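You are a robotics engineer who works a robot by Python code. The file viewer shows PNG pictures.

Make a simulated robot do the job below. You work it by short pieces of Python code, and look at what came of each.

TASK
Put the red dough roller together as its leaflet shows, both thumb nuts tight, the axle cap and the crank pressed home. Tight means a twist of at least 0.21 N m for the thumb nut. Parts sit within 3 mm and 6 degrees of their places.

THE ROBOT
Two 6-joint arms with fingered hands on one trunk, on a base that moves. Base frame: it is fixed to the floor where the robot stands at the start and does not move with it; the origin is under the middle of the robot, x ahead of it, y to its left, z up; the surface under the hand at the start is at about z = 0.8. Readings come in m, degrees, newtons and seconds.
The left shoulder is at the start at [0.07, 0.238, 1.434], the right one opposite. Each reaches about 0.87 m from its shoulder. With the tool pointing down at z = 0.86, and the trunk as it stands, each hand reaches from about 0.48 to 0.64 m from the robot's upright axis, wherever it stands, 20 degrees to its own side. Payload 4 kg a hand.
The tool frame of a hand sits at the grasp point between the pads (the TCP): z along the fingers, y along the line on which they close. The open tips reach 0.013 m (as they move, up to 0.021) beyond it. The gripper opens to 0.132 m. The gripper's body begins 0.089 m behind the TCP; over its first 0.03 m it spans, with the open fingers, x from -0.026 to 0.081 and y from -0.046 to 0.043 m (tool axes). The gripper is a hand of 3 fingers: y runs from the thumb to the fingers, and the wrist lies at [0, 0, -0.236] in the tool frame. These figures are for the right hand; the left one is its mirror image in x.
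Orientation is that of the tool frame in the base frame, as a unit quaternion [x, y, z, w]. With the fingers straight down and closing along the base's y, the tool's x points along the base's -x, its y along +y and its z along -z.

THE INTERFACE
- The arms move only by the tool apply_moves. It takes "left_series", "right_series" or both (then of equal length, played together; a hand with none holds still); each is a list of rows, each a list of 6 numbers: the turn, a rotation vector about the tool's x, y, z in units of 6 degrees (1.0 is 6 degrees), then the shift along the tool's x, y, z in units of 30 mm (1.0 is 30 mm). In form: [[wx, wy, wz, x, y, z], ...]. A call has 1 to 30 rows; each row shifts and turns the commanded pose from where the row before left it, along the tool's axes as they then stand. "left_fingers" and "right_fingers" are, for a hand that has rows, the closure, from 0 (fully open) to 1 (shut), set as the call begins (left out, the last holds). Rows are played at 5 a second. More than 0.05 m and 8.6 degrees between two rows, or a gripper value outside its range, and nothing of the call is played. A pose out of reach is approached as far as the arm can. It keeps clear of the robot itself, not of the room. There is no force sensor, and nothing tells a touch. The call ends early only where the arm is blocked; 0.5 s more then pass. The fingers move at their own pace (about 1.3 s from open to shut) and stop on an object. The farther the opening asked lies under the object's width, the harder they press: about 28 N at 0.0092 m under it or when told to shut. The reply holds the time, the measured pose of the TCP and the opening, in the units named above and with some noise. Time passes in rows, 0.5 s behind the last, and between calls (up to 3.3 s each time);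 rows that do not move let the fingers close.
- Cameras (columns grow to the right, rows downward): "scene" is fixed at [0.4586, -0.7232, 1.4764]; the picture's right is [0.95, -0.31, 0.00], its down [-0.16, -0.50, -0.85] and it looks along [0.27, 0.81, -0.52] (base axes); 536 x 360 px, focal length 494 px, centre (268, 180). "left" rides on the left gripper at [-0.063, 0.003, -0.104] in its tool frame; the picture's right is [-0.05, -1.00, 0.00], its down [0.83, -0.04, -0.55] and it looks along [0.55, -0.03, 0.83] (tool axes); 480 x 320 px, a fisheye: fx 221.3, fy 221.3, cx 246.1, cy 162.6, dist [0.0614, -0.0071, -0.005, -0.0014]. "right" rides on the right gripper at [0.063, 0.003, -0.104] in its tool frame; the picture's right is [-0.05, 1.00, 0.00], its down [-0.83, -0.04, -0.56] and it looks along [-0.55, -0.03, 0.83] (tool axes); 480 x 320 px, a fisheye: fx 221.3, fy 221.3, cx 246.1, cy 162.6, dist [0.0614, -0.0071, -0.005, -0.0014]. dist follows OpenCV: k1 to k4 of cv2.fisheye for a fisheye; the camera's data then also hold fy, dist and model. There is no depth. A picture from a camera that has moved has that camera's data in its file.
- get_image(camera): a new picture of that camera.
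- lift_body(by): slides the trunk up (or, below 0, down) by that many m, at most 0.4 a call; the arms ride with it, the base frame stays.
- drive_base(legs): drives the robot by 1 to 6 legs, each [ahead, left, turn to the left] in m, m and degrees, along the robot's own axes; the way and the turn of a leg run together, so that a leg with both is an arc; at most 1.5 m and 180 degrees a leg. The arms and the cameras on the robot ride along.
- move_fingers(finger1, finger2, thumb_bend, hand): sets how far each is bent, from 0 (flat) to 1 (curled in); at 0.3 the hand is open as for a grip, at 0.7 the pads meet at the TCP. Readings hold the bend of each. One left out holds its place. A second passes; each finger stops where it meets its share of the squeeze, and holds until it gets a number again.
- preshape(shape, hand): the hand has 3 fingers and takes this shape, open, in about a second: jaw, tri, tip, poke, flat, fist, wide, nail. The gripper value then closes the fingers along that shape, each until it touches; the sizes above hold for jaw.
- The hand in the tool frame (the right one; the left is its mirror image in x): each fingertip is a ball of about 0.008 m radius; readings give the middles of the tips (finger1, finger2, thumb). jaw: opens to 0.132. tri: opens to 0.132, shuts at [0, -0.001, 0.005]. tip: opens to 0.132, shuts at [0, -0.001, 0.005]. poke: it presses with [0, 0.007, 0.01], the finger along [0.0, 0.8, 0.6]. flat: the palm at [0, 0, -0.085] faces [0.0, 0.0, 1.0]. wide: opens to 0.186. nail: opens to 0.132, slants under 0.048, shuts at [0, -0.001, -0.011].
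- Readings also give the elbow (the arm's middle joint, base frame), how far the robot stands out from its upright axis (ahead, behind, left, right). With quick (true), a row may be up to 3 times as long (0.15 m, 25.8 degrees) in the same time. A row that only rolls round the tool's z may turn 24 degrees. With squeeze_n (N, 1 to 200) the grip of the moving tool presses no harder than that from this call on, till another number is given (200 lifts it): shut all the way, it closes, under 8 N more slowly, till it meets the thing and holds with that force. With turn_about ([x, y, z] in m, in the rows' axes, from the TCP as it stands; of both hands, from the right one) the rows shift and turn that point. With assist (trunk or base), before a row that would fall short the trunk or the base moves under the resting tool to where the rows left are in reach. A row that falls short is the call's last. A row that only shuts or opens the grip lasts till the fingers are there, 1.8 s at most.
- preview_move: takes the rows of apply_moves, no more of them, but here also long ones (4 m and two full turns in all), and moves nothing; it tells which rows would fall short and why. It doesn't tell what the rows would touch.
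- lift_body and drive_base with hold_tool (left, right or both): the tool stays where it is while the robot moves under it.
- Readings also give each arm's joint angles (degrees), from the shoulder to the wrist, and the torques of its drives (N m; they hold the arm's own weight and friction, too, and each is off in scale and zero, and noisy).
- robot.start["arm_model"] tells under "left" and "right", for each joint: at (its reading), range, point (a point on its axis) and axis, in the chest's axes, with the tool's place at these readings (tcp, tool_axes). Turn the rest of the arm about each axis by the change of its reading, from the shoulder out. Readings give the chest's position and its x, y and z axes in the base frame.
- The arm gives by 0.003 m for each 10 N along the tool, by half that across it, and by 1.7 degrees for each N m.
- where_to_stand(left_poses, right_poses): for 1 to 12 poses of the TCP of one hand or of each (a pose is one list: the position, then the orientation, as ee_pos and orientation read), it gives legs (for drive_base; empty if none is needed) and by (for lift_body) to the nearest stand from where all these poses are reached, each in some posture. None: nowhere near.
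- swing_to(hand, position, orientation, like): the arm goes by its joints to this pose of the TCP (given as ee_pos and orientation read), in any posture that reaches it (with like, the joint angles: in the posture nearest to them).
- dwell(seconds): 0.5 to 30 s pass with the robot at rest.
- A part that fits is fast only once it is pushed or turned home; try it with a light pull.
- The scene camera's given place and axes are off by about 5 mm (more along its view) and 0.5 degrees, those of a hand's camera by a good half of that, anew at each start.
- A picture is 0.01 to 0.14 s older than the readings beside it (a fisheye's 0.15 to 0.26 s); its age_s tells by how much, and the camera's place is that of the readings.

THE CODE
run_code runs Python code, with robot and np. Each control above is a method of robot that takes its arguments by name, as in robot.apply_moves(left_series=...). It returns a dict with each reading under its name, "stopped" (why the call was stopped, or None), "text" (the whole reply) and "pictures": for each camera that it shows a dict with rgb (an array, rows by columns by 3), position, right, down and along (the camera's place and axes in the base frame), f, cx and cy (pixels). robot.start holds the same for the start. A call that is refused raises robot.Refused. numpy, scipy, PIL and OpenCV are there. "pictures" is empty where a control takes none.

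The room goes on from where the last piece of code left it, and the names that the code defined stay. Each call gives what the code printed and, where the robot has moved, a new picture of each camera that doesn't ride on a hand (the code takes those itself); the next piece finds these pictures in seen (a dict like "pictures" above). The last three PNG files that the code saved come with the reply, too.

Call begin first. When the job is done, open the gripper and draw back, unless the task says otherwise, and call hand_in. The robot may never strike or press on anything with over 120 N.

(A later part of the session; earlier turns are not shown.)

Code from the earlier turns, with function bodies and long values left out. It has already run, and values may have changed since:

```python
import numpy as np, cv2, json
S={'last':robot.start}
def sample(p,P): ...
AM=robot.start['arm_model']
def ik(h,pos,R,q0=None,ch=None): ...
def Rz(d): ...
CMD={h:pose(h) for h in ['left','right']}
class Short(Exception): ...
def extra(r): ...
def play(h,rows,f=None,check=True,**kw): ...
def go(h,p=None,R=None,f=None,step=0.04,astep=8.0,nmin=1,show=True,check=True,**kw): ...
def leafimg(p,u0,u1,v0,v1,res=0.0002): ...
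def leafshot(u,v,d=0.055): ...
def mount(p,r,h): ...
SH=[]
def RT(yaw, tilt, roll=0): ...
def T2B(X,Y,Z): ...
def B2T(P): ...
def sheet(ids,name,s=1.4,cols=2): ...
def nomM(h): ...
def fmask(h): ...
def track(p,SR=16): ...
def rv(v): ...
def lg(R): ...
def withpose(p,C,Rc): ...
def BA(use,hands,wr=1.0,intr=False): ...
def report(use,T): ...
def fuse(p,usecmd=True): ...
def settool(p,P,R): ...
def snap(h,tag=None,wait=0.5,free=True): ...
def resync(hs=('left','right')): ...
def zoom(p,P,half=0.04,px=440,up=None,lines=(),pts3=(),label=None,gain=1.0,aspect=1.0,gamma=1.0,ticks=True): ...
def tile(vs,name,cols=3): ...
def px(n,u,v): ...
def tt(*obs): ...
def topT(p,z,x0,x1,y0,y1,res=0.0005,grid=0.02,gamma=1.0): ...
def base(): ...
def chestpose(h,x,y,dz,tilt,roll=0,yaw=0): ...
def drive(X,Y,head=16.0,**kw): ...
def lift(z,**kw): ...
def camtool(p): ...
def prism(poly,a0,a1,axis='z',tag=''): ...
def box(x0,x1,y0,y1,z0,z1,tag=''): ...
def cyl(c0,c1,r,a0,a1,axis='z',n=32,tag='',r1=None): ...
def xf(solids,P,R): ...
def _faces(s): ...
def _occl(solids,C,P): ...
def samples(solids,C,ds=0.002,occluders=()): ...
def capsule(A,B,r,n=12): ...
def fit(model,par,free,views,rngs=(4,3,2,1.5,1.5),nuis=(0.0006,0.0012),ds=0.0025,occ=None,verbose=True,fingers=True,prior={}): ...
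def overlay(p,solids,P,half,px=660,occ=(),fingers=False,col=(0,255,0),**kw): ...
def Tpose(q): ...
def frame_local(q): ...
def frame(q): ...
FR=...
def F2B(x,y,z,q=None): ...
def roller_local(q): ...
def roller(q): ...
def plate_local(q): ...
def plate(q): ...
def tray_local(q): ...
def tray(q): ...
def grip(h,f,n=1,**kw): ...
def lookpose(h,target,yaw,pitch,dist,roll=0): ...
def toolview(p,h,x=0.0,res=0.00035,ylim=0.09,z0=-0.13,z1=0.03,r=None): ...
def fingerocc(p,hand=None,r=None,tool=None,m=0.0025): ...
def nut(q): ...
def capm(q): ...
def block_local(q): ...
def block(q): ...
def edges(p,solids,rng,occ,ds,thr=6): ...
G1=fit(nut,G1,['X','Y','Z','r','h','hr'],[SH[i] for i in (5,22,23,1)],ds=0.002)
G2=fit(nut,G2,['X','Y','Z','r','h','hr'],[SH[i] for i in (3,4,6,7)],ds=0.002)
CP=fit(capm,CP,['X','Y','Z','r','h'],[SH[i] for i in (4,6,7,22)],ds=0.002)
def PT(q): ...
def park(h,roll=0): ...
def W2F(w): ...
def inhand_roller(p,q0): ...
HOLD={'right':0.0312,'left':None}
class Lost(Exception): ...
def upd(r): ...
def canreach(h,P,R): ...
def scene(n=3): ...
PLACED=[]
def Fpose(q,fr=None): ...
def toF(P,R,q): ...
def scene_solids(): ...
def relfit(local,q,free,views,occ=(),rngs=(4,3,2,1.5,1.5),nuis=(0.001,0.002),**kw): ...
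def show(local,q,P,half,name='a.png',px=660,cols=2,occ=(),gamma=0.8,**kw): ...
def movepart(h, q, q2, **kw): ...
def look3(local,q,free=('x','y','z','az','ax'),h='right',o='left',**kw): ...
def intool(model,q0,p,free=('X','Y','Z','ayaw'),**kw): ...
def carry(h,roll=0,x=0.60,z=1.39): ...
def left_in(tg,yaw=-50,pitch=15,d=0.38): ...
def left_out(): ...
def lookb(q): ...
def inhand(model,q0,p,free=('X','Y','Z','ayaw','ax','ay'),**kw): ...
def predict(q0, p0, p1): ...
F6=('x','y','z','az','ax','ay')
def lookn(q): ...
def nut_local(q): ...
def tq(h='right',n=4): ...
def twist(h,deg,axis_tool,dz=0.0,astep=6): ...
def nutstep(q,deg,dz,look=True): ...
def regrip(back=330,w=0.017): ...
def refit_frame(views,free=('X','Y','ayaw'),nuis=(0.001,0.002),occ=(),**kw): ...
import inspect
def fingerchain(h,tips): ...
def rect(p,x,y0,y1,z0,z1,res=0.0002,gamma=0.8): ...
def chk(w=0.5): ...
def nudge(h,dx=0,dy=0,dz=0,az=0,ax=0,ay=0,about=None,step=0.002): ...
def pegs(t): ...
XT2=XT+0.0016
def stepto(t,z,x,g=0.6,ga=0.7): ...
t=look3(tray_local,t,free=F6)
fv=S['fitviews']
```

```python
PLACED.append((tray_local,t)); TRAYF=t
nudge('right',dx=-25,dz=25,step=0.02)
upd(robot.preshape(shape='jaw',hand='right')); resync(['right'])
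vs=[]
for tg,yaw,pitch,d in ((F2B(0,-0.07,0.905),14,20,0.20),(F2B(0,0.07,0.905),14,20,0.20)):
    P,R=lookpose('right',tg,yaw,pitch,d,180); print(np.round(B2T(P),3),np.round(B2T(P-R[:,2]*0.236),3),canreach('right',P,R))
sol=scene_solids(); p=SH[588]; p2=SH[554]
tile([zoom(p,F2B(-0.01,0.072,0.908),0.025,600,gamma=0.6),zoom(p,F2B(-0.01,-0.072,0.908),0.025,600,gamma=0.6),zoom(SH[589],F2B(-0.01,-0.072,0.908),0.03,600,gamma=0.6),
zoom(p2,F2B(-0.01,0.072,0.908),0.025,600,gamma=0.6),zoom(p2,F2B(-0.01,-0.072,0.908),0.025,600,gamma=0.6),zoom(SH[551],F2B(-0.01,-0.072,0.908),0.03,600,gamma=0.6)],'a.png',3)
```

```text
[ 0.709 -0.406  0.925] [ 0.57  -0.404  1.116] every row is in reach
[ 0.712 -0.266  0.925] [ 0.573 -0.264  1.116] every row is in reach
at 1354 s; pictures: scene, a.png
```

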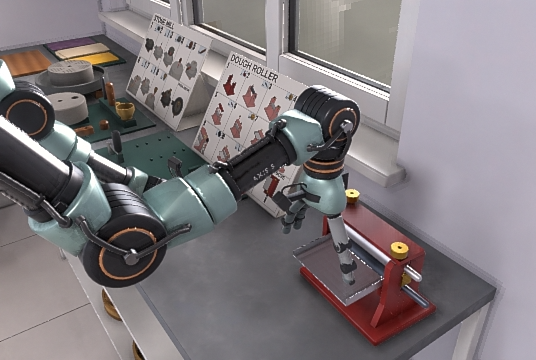

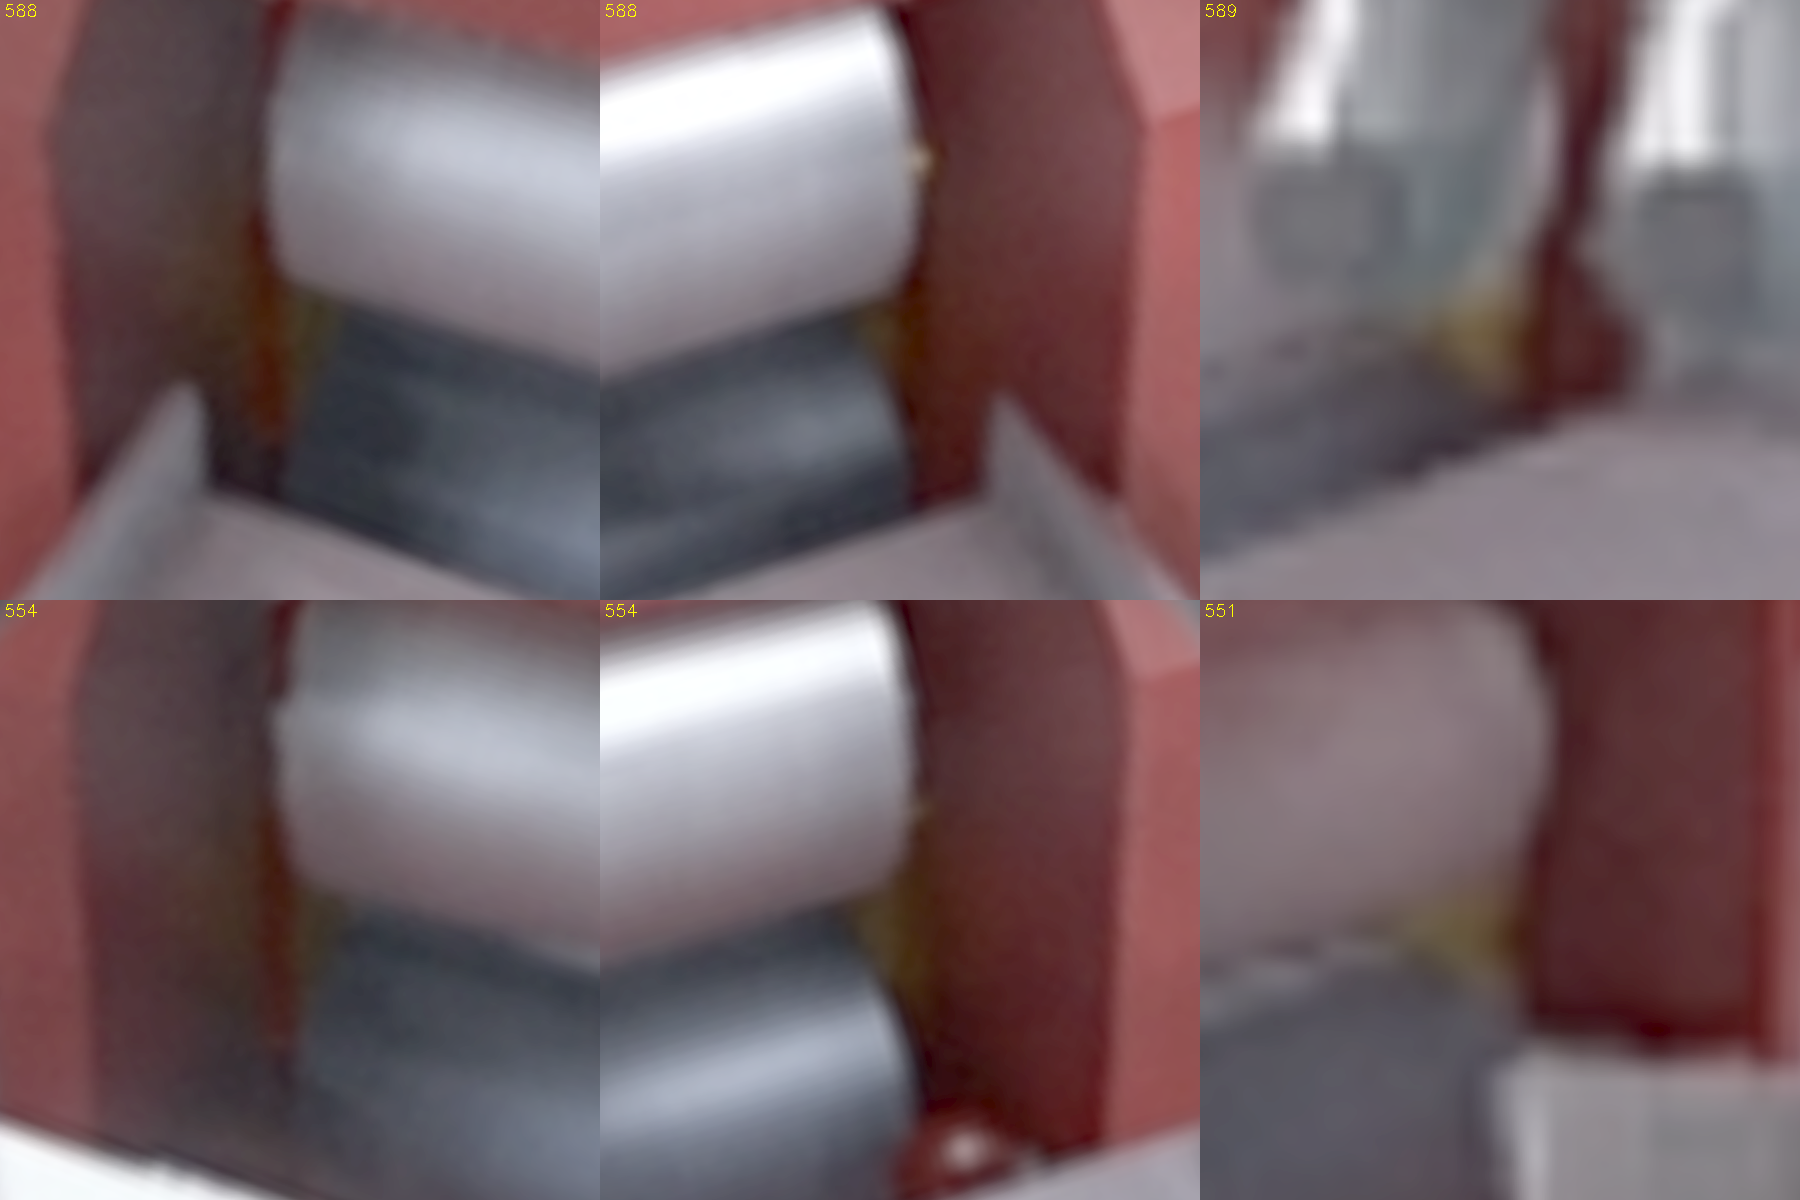

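```python
left_out()
print([ (j['range']) for j in robot.start['arm_model']['right']['joints']] if 'joints' in robot.start['arm_model']['right'] else robot.start['arm_model']['right'])
print(robot.start['chest position'])
```

```text
left t=1359.9 pos [0.5979 0.36   1.1792] err mm [-0.4 -0.9 -0.1] rot err [-0.17  0.13 -0.05] w 0.1319 q [19.0, 14.7, 0.0, 127.4, 14.0, -103.3, 99.1]
{'at': [46.23, -17.69, 0.0, 64.81, -13.07, -111.81, -81.97], 'range': [[-66.0, 170.0], [-23.0, 147.0], [0.0, 0.0], [2.0, 144.0], [-164.0, 164.0], [-115.0, 115.0], [-172.0, 172.0]], 'point': [[0.0661, -0.1697, 0.0004], [0.0661, -0.2395, 0.0003], [0.1324, -0.2102, -0.0628], [0.3078, -0.1418, -0.1885], [0.4104, -0.1205, -0.1776], [0.6072, -0.0929, -0.097], [0.6075, -0.0928, -0.152]], 'axis': [[0.0, -1.0, -0.0013], [-0.6898, 0.0009, -0.724], [0.0, 0.0, 0.0], [0.2201, -0.9524, -0.2108], [0.9177, 0.1289, 0.3757], [0.1396, -0.9902, -0.0012], [0.0043, 0.0019, -1.0]], 'slides': [False, False, False, False, False, False, False], 'tcp': [0.6082, -0.0924, -0.3333], 'tool_axes': [[-1.0, 0.0001, -0.0043], [0.0001, 1.0, 0.0019], [0.0043, 0.0019, -1.0]]}
[0.004, 0.0022, 1.4338]
at 1360 s; pictures: scene
```

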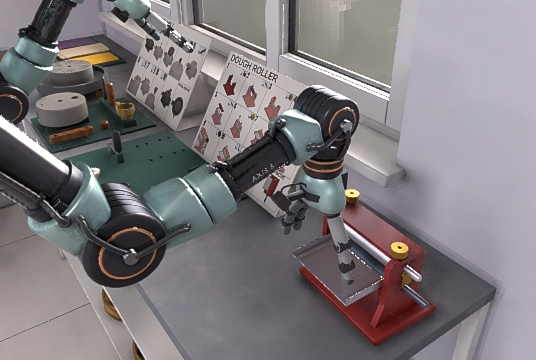

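```python
def stand(X,Y,head,z): return T2B(X,Y,z)+Rz(head)@np.array([0.003,0.002,0]), Rz(head)
def ikall(h,P,R,ch,n=24,seed=0):
    rg=np.array(AM[h]['range']); rs=np.random.RandomState(seed); out=[]
    for i in range(n):
        q0=rs.uniform(rg[:,0],rg[:,1]); q0[:4]=[30,10,0,70]
        q,e=ik(h,P,R,q0,ch)
        if e<0.5 and not any(np.abs(q-o).max()<2 for o in out): out.append(q)
    return out
Rf=Tpose(FR)[1]
RH=Rf@np.array([[0,0,1.],[1,0,0],[0,1,0]]).T   # tool x up, y far, z along +Y
print(np.linalg.det(RH))
for X,Y,head,z in ((0.15,-0.40,16,1.15),(0.15,-0.45,16,1.12),(0.15,-0.5,16,1.15),(0.15,-0.6,16,1.15),(0.17,-0.45,16,1.2),(0.25,-0.75,45,1.2),(0.3,-0.8,50,1.25),(0.35,-0.85,60,1.25)):
    ch=stand(X,Y,head,z)
    for y in (-0.10,-0.19):
        print((X,Y,head,z),y,[np.round(q).astype(int).tolist() for q in ikall('right',F2B(0,y,0.8853),RH,ch,12)])
```

```text
0.9999999999999997
(0.15, -0.4, 16, 1.15) -0.1 [[44, 5, 0, 40, 93, -92, -5]]
(0.15, -0.4, 16, 1.15) -0.19 [[48, 13, 0, 32, -83, 99, 171], [48, 13, 0, 32, 97, -99, -9]]
(0.15, -0.45, 16, 1.12) -0.1 [[43, 0, 0, 49, 90, -88, 2]]
(0.15, -0.45, 16, 1.12) -0.19 [[43, 9, 0, 47, 96, -94, 1]]
(0.15, -0.5, 16, 1.15) -0.1 [[45, -5, 0, 39, 87, -84, -6]]
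(0.15, -0.5, 16, 1.15) -0.19 [[44, 4, 0, 42, 93, -91, -5]]
(0.15, -0.6, 16, 1.15) -0.1 [[56, -14, 0, 17, -94, 75, 163], [55, -14, 0, 18, 86, -75, -16]]
(0.15, -0.6, 16, 1.15) -0.19 [[45, -6, 0, 39, 86, -83, -6]]
(0.17, -0.45, 16, 1.2) -0.1 [[41, 0, 0, 37, -90, 88, 168], [41, 0, 0, 37, 90, -88, -12]]
(0.17, -0.45, 16, 1.2) -0.19 [[42, 8, 0, 34, -85, 95, 167], [42, 8, 0, 34, 95, -95, -13]]
(0.25, -0.75, 45, 1.2) -0.1 [[15, -5, 0, 78, 83, -58, 3]]
(0.25, -0.75, 45, 1.2) -0.19 [[6, 6, 0, 89, 93, -59, 6]]
(0.3, -0.8, 50, 1.25) -0.1 [[10, -9, 0, 74, 86, -52, -7]]
(0.3, -0.8, 50, 1.25) -0.19 [[0, 1, 0, 87, 93, -54, -3]]
(0.35, -0.85, 60, 1.25) -0.1 [[3, -9, 0, 83, 85, -43, -5]]
(0.35, -0.85, 60, 1.25) -0.19 [[-9, 1, 0, 96, 93, -44, -4]]
at 1360 s; pictures: none, as the robot has not moved
```

```python
go('right',T2B(0.66,-0.34,1.0),RT(16,0,0))
drive(-0.03,0.343,16)
lift(1.33)
vs=[]
# leaflet close-ups
for Y,z in ((0.03,0.865),(0.13,0.865),(0.03,0.95)):
    tg=T2B(0.775+(z-0.807)*np.tan(np.radians(29)),Y,z)
    P,R=lookpose('right',tg,16,35,0.20,0); print(np.round(B2T(P),3),canreach('right',P,R))
    P,R=lookpose('right',tg,16,30,0.20,180); print(np.round(B2T(P),3),canreach('right',P,R))
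def leafviews():
    out=[]
    for p in SH:
        tg=T2B(0.80,0.06,0.86); d=tg-p['position']; n=np.linalg.norm(d); nrm=T2B(-np.cos(np.radians(29)),0,np.sin(np.radians(29)))
        if d@p['along']/n>0.8 and -d@nrm/n>0.6: out.append((round(n,3),p['id']))
    return sorted(out)[:12]
print(leafviews())
```

```text
right t=1360.7 pos [ 0.7258 -0.1581  1.0009] err mm [ 0.3 -0.5  0.9] rot err [ 0.02 -0.11  0.1 ] w 0.1316 q [27.7, 3.2, 0.0, 87.9, 3.2, -115.4, -90.6]
[]
base T [-0.0351  0.3523  0.    ] 15.4 stands [0.587, 0.249, 0.378, 0.345] t 1363.7
[] [-0.1209, 0.3335, 1.3299]
[0.747 0.029 0.916] every row is in reach
[0.736 0.029 0.898] every row is in reach
[0.747 0.129 0.916] right hand would fall short: row 15 (row 15: joint 4 at its end (1 is at the shoulder); short by 0.009 m and 6.0 degrees; another posture of the arm reaches the last pose; with assist the robot looks 
[0.736 0.129 0.898] every row is in reach
[0.794 0.029 1.001] every row is in reach
[0.783 0.029 0.983] right hand would fall short: row 5 (row 5: the arm is stretched; short by 0.035 m and 3.0 degrees; no clear posture reaches the last pose from here; it does with the base 0.1 m ahead and 0.0 to the le
[(np.float64(0.247), 17), (np.float64(0.248), 16), (np.float64(0.256), 28), (np.float64(0.257), 27), (np.float64(0.261), 13), (np.float64(0.265), 160), (np.float64(0.268), 29), (np.float64(0.273), 37), (np.float64(0.275), 38), (np.float64(0.277), 36), (np.float64(0.279), 15), (np.float64(0.28), 39)]
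at 1365 s; pictures: scene
```

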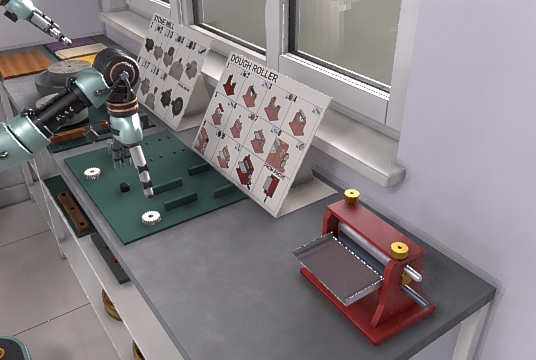

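```python
def leafpt(Y,z): return T2B(0.775+(z-0.807)*np.tan(np.radians(29)),Y,z)
vs=[]
for Y,z in ((0.005,0.855),(0.11,0.855),(0.005,0.935)):
    tg=leafpt(Y,z); P,R=lookpose('right',tg,16,32,0.185,180)
    try:
        if not vs: go('right',T2B(0.62,0.08,0.99),RT(16,30,0),show=False)
        go('right',P,R); p=snap('right'); vs.append(zoom(p,tg,0.06,700))
    except Short as e: print(e)
go('right',T2B(0.62,0.08,0.97),RT(16,30,0),show=False)
tile(vs,'a.png',2)
```

```text
PREVIEW: right hand would fall short: row 5 (row 5: the arm is stretched; short by 0.024 m and 1.0 degrees; the last pose is in reach with the trunk moved by -0.1 m; with assist the robot looks for a place from which the rows are in reach)
right fingertips at the last pose, as now bent (base frame): [[0.686, 0.263, 0.871], [0.707, 0.27, 0.881], [0.743, 0.125, 0.88]]
PREVIEW: right hand would fall short: row 5 (row 5: the arm is stretched; short by 0.013 m and 0.0 degrees; the last pose is in reach with the trunk moved by -0.05 m; with assist the robot looks for a place from which the rows are in reach)
right fingertips at the last pose, as now bent (base frame): [[0.659, 0.364, 0.871], [0.68, 0.372, 0.881], [0.716, 0.227, 0.88]]
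PREVIEW: right hand would fall short: row 5 (row 5: the arm is stretched; short by 0.04 m and 1.0 degrees; no clear posture reaches the last pose from here; it does with the base 0.1 m ahead and 0.0 to the left; with assist the robot looks for a place from which the rows are in reach)
right fingertips at the last pose, as now bent (base frame): [[0.729, 0.274, 0.951], [0.749, 0.282, 0.961], [0.786, 0.137, 0.96]]
Traceback (most recent call last):
  File "code145", line 10, in <module>
    tile(vs,'a.png',2)
    ~~~~^^^^^^^^^^^^^^
  File "code19", line 56, in tile
    ims=[v['rgb'] for v in vs]; H,W=ims[0].shape[:2]
                                    ~~~^^^
IndexError: list index out of range
at 1368 s; pictures: scene
```

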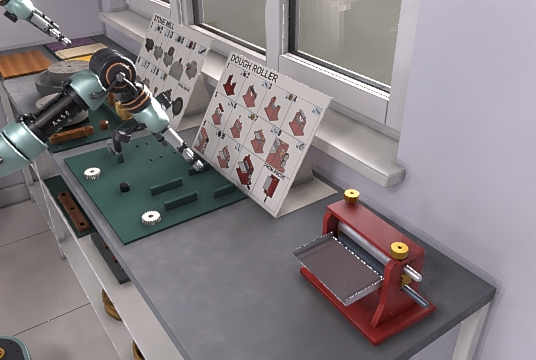

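```python
r=upd(robot.drive_base(legs=[[0.07,0,0]])); resync()
vs=[]
for Y,z in ((0.005,0.855),(0.11,0.855),(0.005,0.935)):
    tg=leafpt(Y,z); P,R=lookpose('right',tg,16,32,0.185,180)
    try:
        go('right',P,R); p=snap('right'); vs.append(zoom(p,tg,0.06,700))
    except Short as e: print(e)
go('right',T2B(0.68,0.08,0.97),RT(16,30,0),show=False)
r=upd(robot.drive_base(legs=[[-0.07,0,0]])); resync()
tile(vs,'a.png',2)
```

```text
right t=1370.6 pos [0.7169 0.1946 0.8836] err mm [-1.  -2.   1.3] rot err [ 0.06 -0.25 -0.14] w 0.1316 q [39.8, 13.1, 0.0, 53.4, 13.6, -69.8, -101.6]
right t=1372.3 pos [0.6901 0.2973 0.8802] err mm [-0.7 -0.7 -2.1] rot err [-0.07 -0.02 -0.29] w 0.1316 q [37.9, 1.5, 0.0, 57.9, 1.6, -71.7, -94.1]
right t=1374.1 pos [0.7632 0.2104 0.9646] err mm [2.4 2.3 2.3] rot err [0.24 0.27 0.26] w 0.1316 q [54.4, 12.0, 0.0, 42.3, 11.2, -73.6, -102.8]
at 1378 s; pictures: scene, a.png
```

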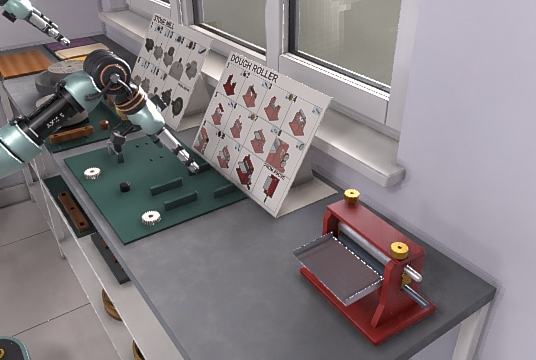

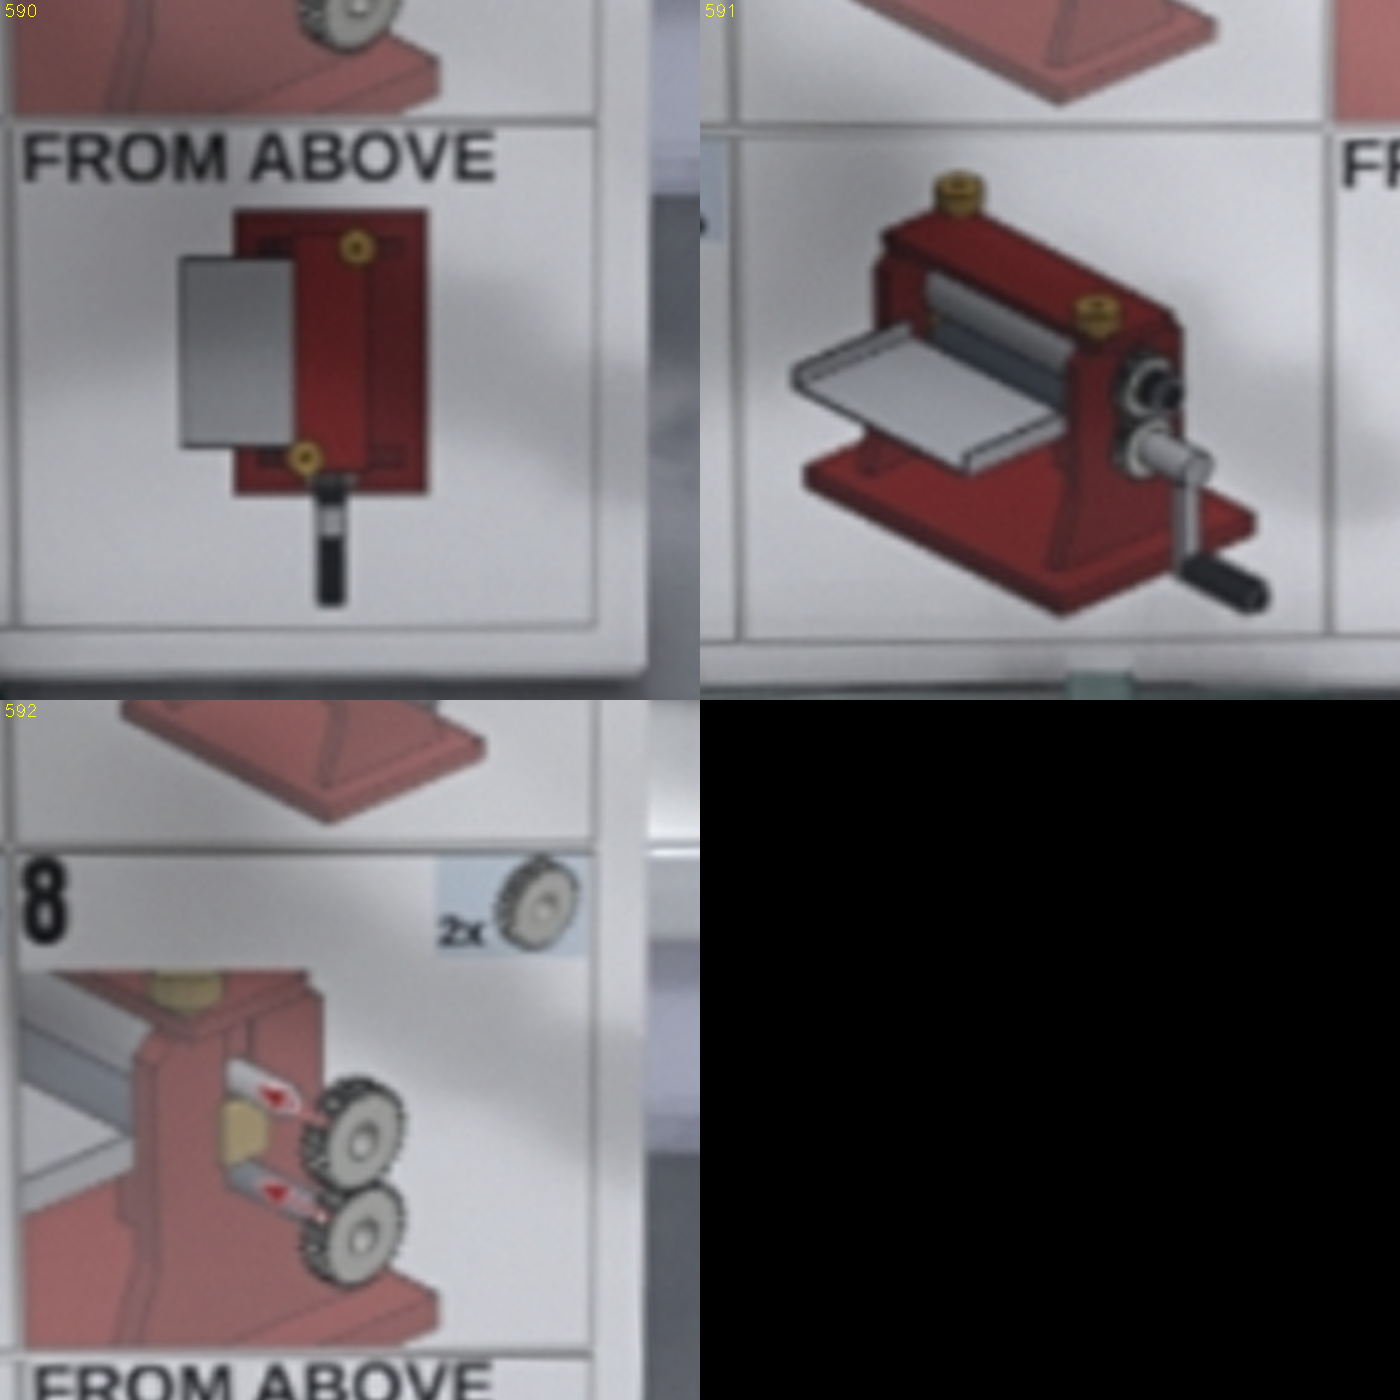

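```python
print(G1,G2,CP)
lift(1.31)
g0=T2B(0.535,0.098,0.8185); gv=[]
for d,roll,tilt in (((0.02,0,0.085),0,0),((0.0,0.0,0.06),-60,0),((0.0,0.0,0.06),60,0),((0.0,0.0,0.045),0,0)):
    go('right',g0+T2B(*d),RT(16,tilt,roll),f=0.35); gv.append(snap('right'))
tile([zoom(p,g0,0.035,660) for p in gv],'a.png',2)
```

```text
{'X': np.float64(0.5347000038396598), 'Y': np.float64(0.09774264305705713), 'Z': np.float64(0.8183183531272875), 'ayaw': 0, 'r': np.float64(0.020812341415455675), 'h': np.float64(0.007051284890612474), 'hr': np.float64(0.0061950166685211016)} {'X': np.float64(0.4824501487089424), 'Y': np.float64(0.37454173903376736), 'Z': np.float64(0.8197460514809521), 'ayaw': 0, 'r': np.float64(0.020387536040452573), 'h': np.float64(0.009857807693459722), 'hr': np.float64(0.006091122462754586)} {'X': np.float64(0.5292161683014746), 'Y': np.float64(0.2573473855282828), 'Z': np.float64(0.822024488179783), 'ayaw': 0, 'r': np.float64(0.012703262763199238), 'h': np.float64(0.014817046841115584)}
[] [-0.1223, 0.3327, 1.311]
right t=1380.0 pos [0.5114 0.2367 0.9024] err mm [ 0.7 -1.6 -1.1] rot err [-0.11 -0.02  0.1 ] w 0.0824 q [35.1, 3.1, 0.0, 73.9, 2.6, -109.0, -91.5]
right t=1382.7 pos [0.4905 0.2332 0.8782] err mm [-0.9  0.1 -0.3] rot err [ 0.07 -0.09  0.35] w 0.0848 q [29.7, 3.1, 0.0, 77.7, 2.8, -107.2, -151.4]
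right t=1386.7 pos [0.4919 0.2326 0.8778] err mm [ 0.5 -0.5 -0.7] rot err [-0.17  0.19 -0.16] w 0.0848 q [30.1, 3.0, 0.0, 77.3, 2.7, -107.5, -31.0]
right t=1389.2 pos [0.4932 0.2334 0.8624] err mm [ 1.8  0.3 -1.1] rot err [-0.03  0.23 -0.26] w 0.0848 q [29.6, 2.9, 0.0, 75.4, 2.7, -105.0, -91.1]
at 1390 s; pictures: scene, a.png
```

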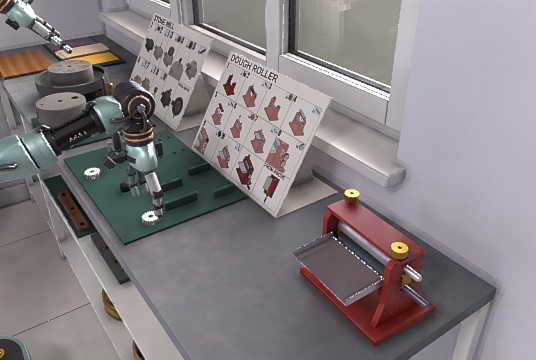

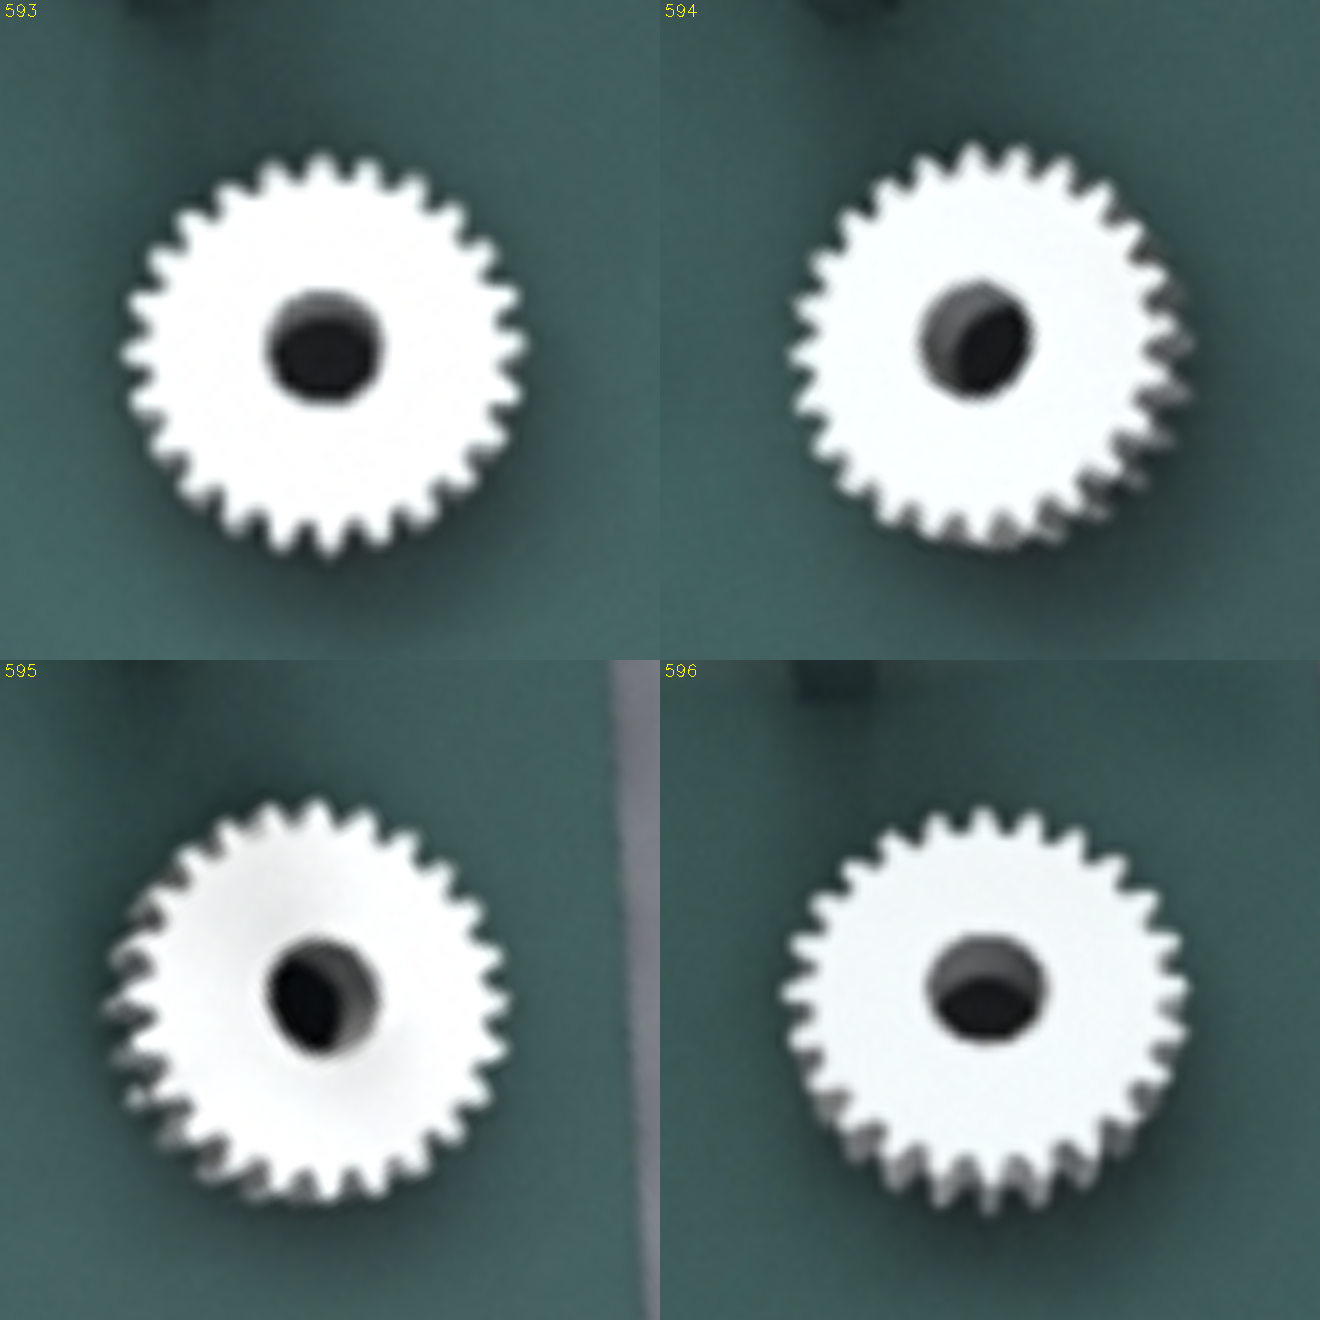

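```python
def gear_local(q):
    pts=[]
    for k in range(24):
        for da,r in ((-5.0,q['rr']),(-1.6,q['r']),(1.6,q['r']),(5.0,q['rr'])):
            a=np.radians(15*k+da); pts.append((r*np.cos(a),r*np.sin(a)))
    return [prism(pts,-q['h'],0),cyl(0,0,q['hr'],0,0.00005,n=24,tag='no0')]
def gear(q): return xf(gear_local(q),*Tpose(q))
def phase(p,P,R,r=0.0197,occ=None):
    a=np.radians(np.arange(0,360,1.0)); W=P+(np.c_[r*np.cos(a),r*np.sin(a),0*a])@R.T
    im=sample(p,W[None]).astype(float)[0].mean(1); im=im-np.convolve(np.r_[im[-7:],im,im[:7]],np.ones(15)/15,'valid')
    w=np.ones(360) if occ is None else occ
    c=(w*im*np.exp(24j*a)).sum(); return np.degrees(np.angle(c))/24,abs(c)/w.sum()
q=dict(X=0.5335,Y=0.0985,Z=0.8185,ayaw=0,r=0.0212,rr=0.0179,h=0.0118,hr=0.0062)
for p in gv: print(phase(p,*Tpose(q)))
q['ayaw']=np.radians(phase(gv[0],*Tpose(q))[0])
q=fit(gear,q,['X','Y','Z','ayaw','r','rr','hr','h'],gv,rngs=(3,2,1.5,1.5),ds=0.001,prior={'h':0.001})
GA=q
tile([overlay(p,gear(q),PT(q),0.03,660) for p in S['fitviews']],'a.png',2)
```

```text
(np.float64(1.4180287918405987), np.float64(37.4794817907092))
(np.float64(1.5892697665751978), np.float64(11.638210968331913))
(np.float64(1.4832021575179368), np.float64(28.821661411193094))
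(np.float64(1.4162476069370815), np.float64(2.0371564922308627))
X=533.62(0.44) Y=98.86(0.32) Z=820.73(1.29) ayaw=1.43(0.08) r=20.96(0.16) rr=18.32(0.15) hr=6.15(0.08) h=11.61(0.38)
n [623, 615, 625, 618] med|r| [0.26, 0.25, 0.26, 0.22] nuis mm [[0.6, 0.4, 0.6], [0.1, -0.0, -0.3], [-0.1, -0.6, -0.0], [-0.6, 0.2, -0.2]]
at 1390 s; pictures: a.png
```

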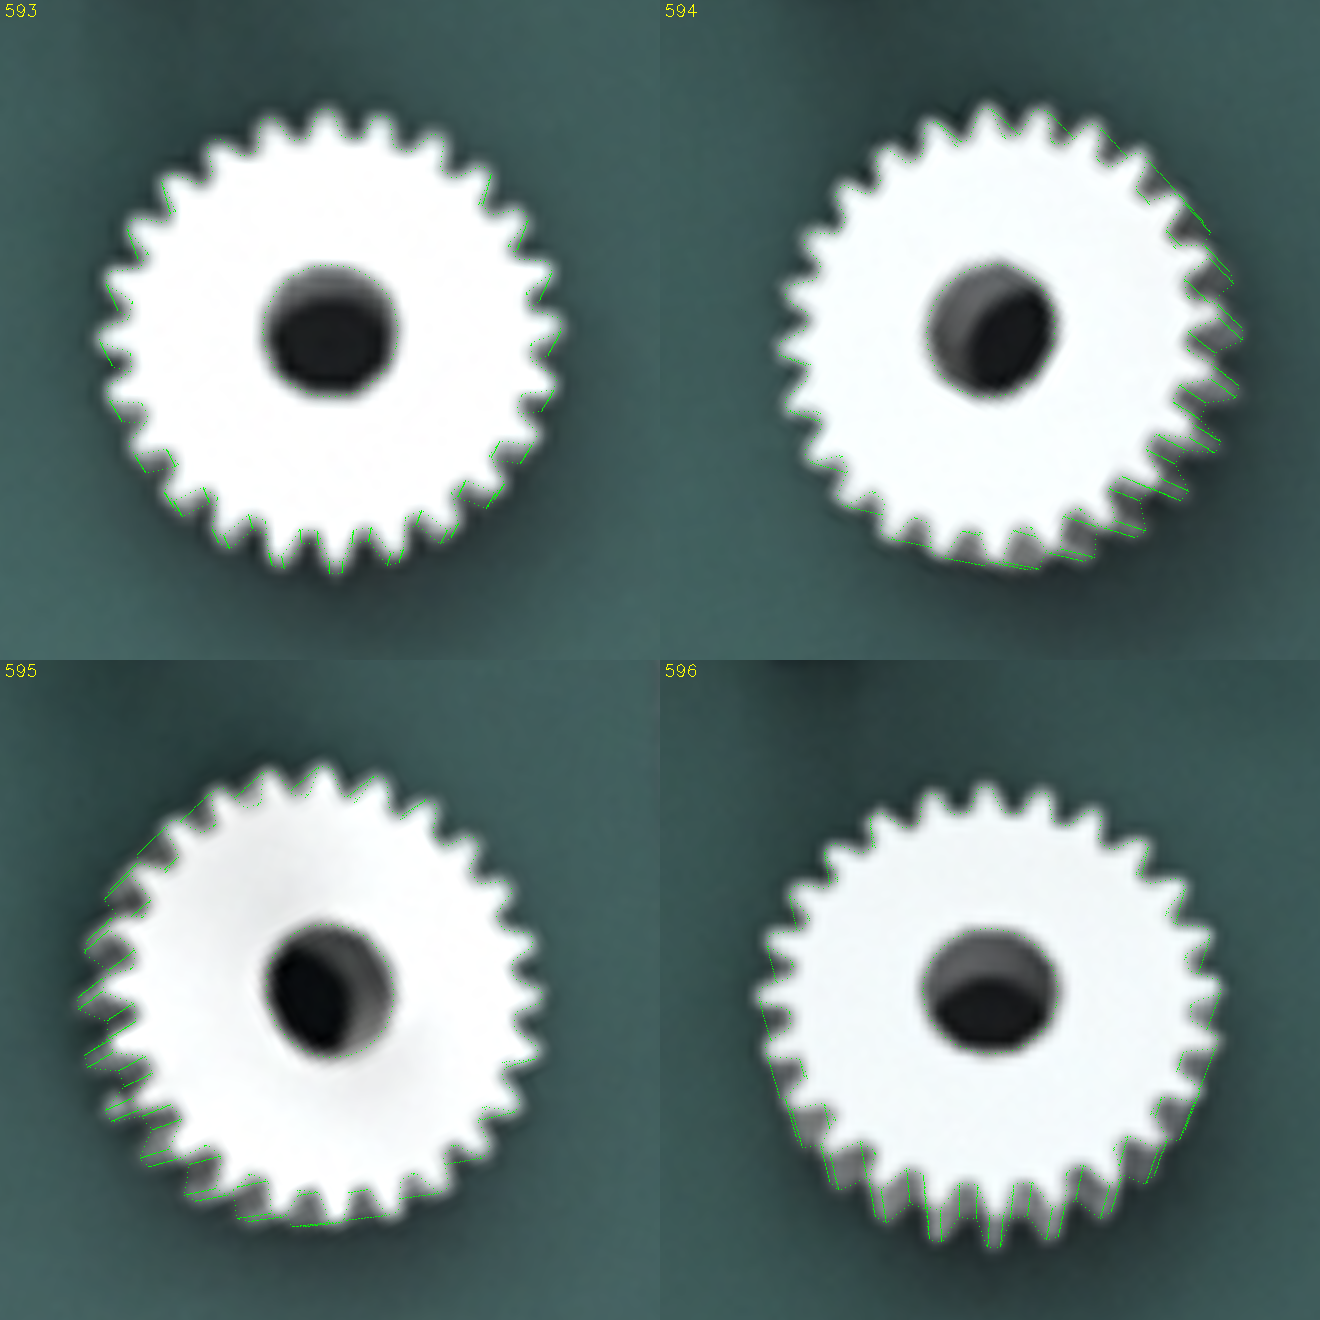

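```python
q=fit(gear,dict(GA,Z=0.819,h=0.012),['X','Y','ayaw','r','rr','hr'],gv,rngs=(2,1.5,1.5),ds=0.001); GA=q
Rg=RT(16,0,0); Pg=PT(q)+Rg@np.array([0,-0.001,0])
go('right',Pg+[0,0,0.02],Rg,f=W2F(0.058),step=0.01); p=snap('right'); q=inhand(gear,q,p,free=('X','Y','ayaw'),ds=0.001)
Pg=PT(q)+Rg@np.array([0,-0.001,0])
go('right',Pg+[0,0,0.006],Rg,step=0.005); p=snap('right'); q=inhand(gear,q,p,free=('X','Y','ayaw'),ds=0.001)
q_=inhand(gear,q,p,free=('X','Y','Z','ayaw'),ds=0.001)
tile([overlay(p,gear(q),PT(q),0.05,660)],'a.png',1)
```

```text
X=534.02(0.33) Y=98.86(0.32) ayaw=1.42(0.08) r=21.16(0.05) rr=18.49(0.05) hr=6.21(0.07)
n [647, 649, 661, 650] med|r| [0.26, 0.25, 0.27, 0.23] nuis mm [[0.6, 0.4, 0.6], [0.3, -0.5, -0.4], [-0.1, -0.1, -0.2], [-0.8, 0.2, -0.4]]
right t=1390.7 pos [0.4903 0.2337 0.8372] err mm [-0.2  1.  -1.8] rot err [-0.32 -0.16  0.1 ] w 0.0526 q [28.4, 2.8, 0.0, 72.7, 2.2, -100.8, -91.5]
in tool [-0.1  0.8 19.3] angles [1.35 0.   0.  ] w 0.0576 [[0.0124, 0.0367, 0.0053], [-0.0117, 0.0374, 0.0053], [-0.0002, -0.0382, 0.0037]]
right t=1392.0 pos [0.4906 0.2329 0.8244] err mm [ 0.1 -0.6 -0.6] rot err [-0.32 -0.16  0.1 ] w 0.0576 q [28.1, 2.7, 0.0, 70.6, 2.2, -98.5, -91.6]
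in tool [-0.6  0.7  5.9] angles [1.31 0.   0.  ] w 0.0576 [[0.0124, 0.0367, 0.0053], [-0.0117, 0.0374, 0.0053], [-0.0002, -0.0382, 0.0037]]
in tool [-0.1  0.7  4.7] angles [1.35 0.   0.  ] w 0.0576 [[0.0124, 0.0367, 0.0053], [-0.0117, 0.0374, 0.0053], [-0.0002, -0.0382, 0.0037]]
at 1393 s; pictures: scene, a.png
```

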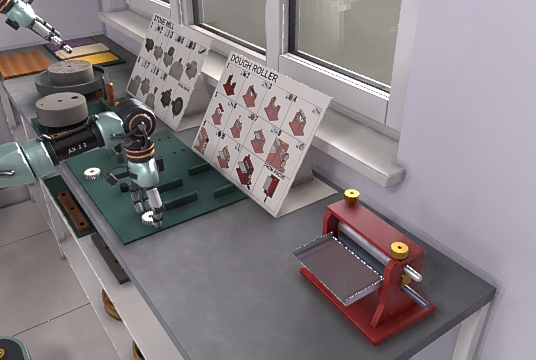

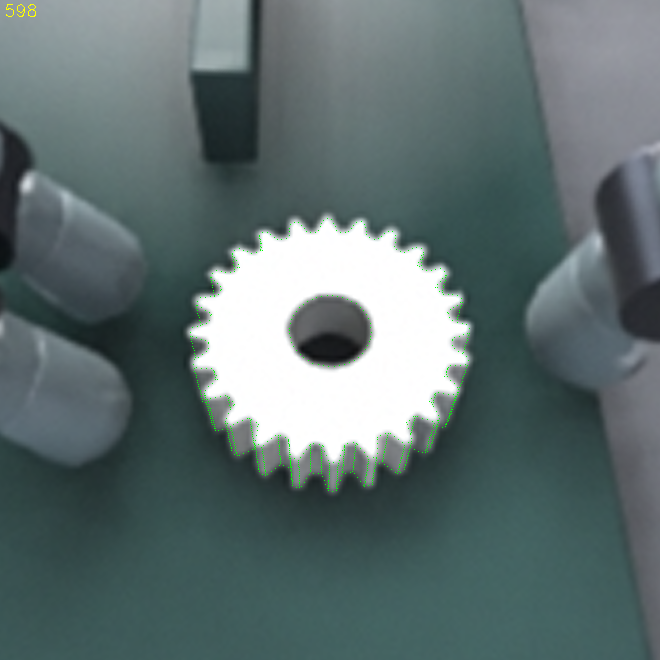

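```python
Pc,Rc=CMD['right']; go('right',Pc+Rc@np.array([-0.0002,0,0.0039]),step=0.002)
p=snap('right',free=False); q=inhand(gear,q,p,free=('X','Y','ayaw'),ds=0.001)
r=grip('right',W2F(0.027),5); print(r['right_gripper_width'],r['right_fingertips'])
p1=snap('right',free=False); q1=inhand(gear,q,p1,ds=0.001)
resync(['right']); Pc,Rc=CMD['right']; go('right',Pc+[0,0,0.005],step=0.0025)
ps=[p1]; qs=[q1]; MODEL=gear
def chk(w=0.5,**kw):
    p=snap('right',wait=w); qs.append(inhand(MODEL,predict(qs[-1],ps[-1],p),p,ds=0.001,**kw)); ps.append(p); q=qs[-1]; print('   T',np.round([q['X'],q['Y'],q['Z']],4)); return p
for i in range(3): chk(1.5)
tile([overlay(ps[i],gear(qs[i]),PT(qs[i]),0.045,660) for i in (0,-1)],'a.png',2)
```

```text
right t=1393.3 pos [0.4911 0.2324 0.8223] err mm [ 0.4 -1.1  1.2] rot err [ 0.06 -0.07  0.19] w 0.0575 q [28.2, 2.8, 0.0, 70.2, 2.4, -98.0, -91.7]
in tool [-0.8  0.8  3.5] angles [1.46 0.   0.  ] w 0.0575 [[0.0124, 0.0367, 0.0053], [-0.0117, 0.0374, 0.0053], [-0.0002, -0.0382, 0.0037]]
0.0308 [[0.0118, 0.0242, 0.0049], [-0.0121, 0.0225, 0.0048], [0.0, -0.022, 0.0043]]
in tool [-1.2  2.3  5.9] angles [ 3.49 -0.84 -1.23] w 0.0313 [[0.0118, 0.0242, 0.0049], [-0.0121, 0.0225, 0.0048], [0.0, -0.022, 0.0043]]
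right t=1397.0 pos [0.4912 0.231  0.8256] err mm [ 0.5 -2.1 -2. ] rot err [-0.11 -0.02 -0.  ] w 0.0311 q [28.3, 2.9, 0.0, 70.7, 2.5, -98.7, -91.7]
in tool [1.  3.1 2.2] angles [ 2.85 -1.29 -0.36] w 0.03 [[0.0113, 0.0255, 0.005], [-0.0127, 0.0237, 0.0053], [0.0, -0.022, 0.0043]]
   T [0.5328 0.1006 0.8234]
in tool [1.  3.1 2.2] angles [ 2.82 -1.34 -0.26] w 0.03 [[0.0113, 0.0255, 0.005], [-0.0127, 0.0237, 0.0053], [0.0, -0.022, 0.0043]]
   T [0.5329 0.1005 0.8234]
in tool [0.9 3.1 2.3] angles [ 2.82 -1.45 -0.27] w 0.03 [[0.0113, 0.0255, 0.005], [-0.0127, 0.0237, 0.0053], [0.0, -0.022, 0.0043]]
   T [0.5329 0.1005 0.8233]
at 1402 s; pictures: scene, a.png
```

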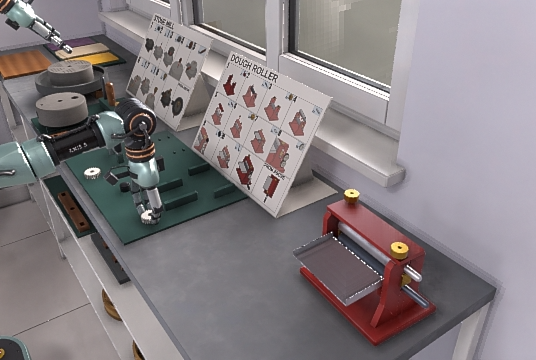

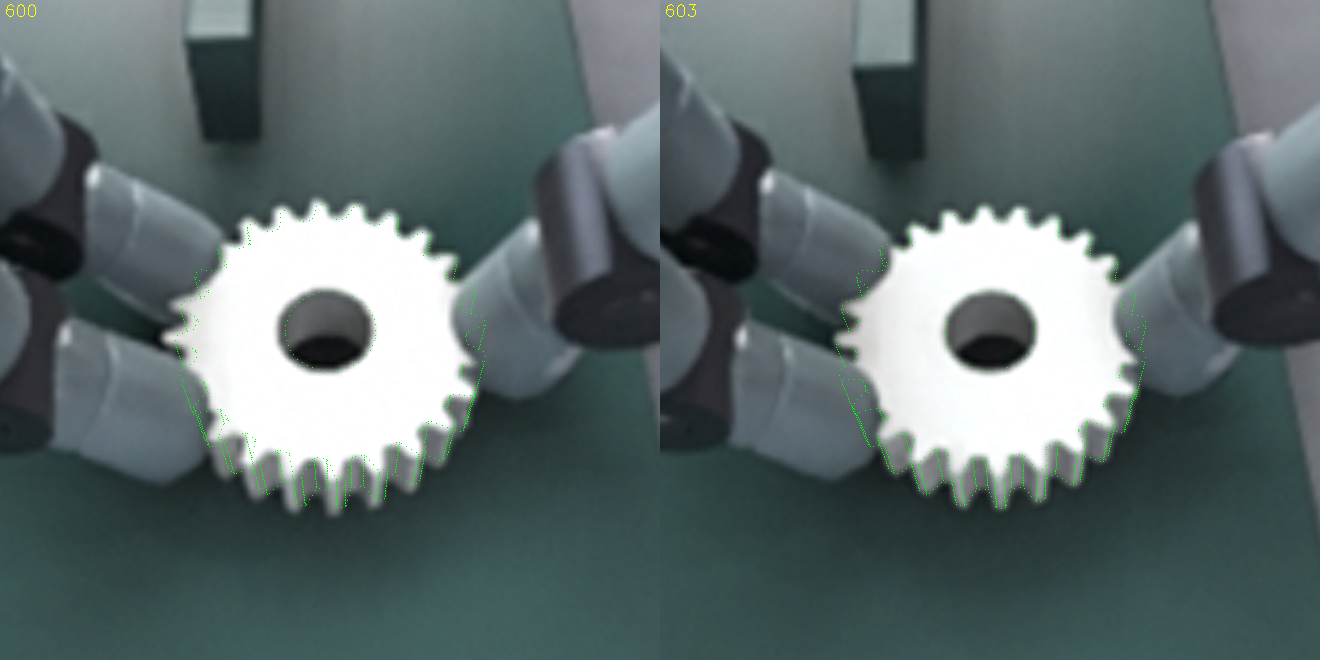

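```python
dz=qs[-1]['Z']-0.819
Pc,Rc=CMD['right']; go('right',Pc+[0,0,-dz-0.0012],step=0.002)
p=snap('right',free=False); q=inhand(gear,predict(qs[-1],ps[-1],p),p,ds=0.001); print(q['Z'])
r=grip('right',W2F(0.021),5); print(r['right_gripper_width'],r['right_fingertips'])
p1=snap('right',free=False); q1=inhand(gear,q,p1,ds=0.001)
resync(['right']); Pc,Rc=CMD['right']; go('right',Pc+[0,0,0.006],step=0.003)
ps=[p1]; qs=[q1]
for i in range(3): chk(1.5)
tile([overlay(ps[i],gear(qs[i]),PT(qs[i]),0.045,660) for i in (0,-1)],'a.png',2)
```

```text
right t=1402.3 pos [0.4917 0.2329 0.8222] err mm [1.2 0.3 1.5] rot err [ 0.07 -0.06  0.02] w 0.03 q [28.3, 2.8, 0.0, 70.0, 2.5, -98.0, -91.7]
in tool [0.9 3.  2.2] angles [ 2.88 -1.17  0.13] w 0.03 [[0.0112, 0.0241, 0.0053], [-0.0127, 0.0237, 0.0053], [0.0, -0.022, 0.0043]]
0.8200022129277348
0.03 [[0.0112, 0.0241, 0.0053], [-0.0126, 0.0224, 0.005], [-0.0003, -0.0209, 0.0034]]
in tool [1.  3.4 1.5] angles [ 3.09 -1.39  0.22] w 0.03 [[0.0112, 0.0241, 0.0053], [-0.0126, 0.0224, 0.005], [-0.0003, -0.0209, 0.0034]]
right t=1405.2 pos [0.4906 0.2325 0.8262] err mm [-0.9 -0.9 -1.7] rot err [-0.23 -0.03 -0.  ] w 0.03 q [28.2, 2.9, 0.0, 70.9, 2.5, -98.9, -91.7]
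in tool [1.  3.3 1.6] angles [ 3.14 -1.82  0.17] w 0.03 [[0.0112, 0.0241, 0.0053], [-0.0126, 0.0224, 0.005], [-0.0003, -0.0209, 0.0034]]
   T [0.5336 0.1015 0.8263]
in tool [1.  3.3 1.6] angles [ 3.11 -1.92  0.31] w 0.03 [[0.0112, 0.0241, 0.0053], [-0.0126, 0.0224, 0.005], [-0.0003, -0.0209, 0.0034]]
   T [0.5336 0.1015 0.8262]
in tool [1.  3.3 1.6] angles [ 3.1  -1.97  0.3 ] w 0.03 [[0.0112, 0.0241, 0.0053], [-0.0126, 0.0224, 0.005], [-0.0003, -0.0209, 0.0034]]
   T [0.5336 0.1015 0.8262]
at 1410 s; pictures: scene, a.png
```

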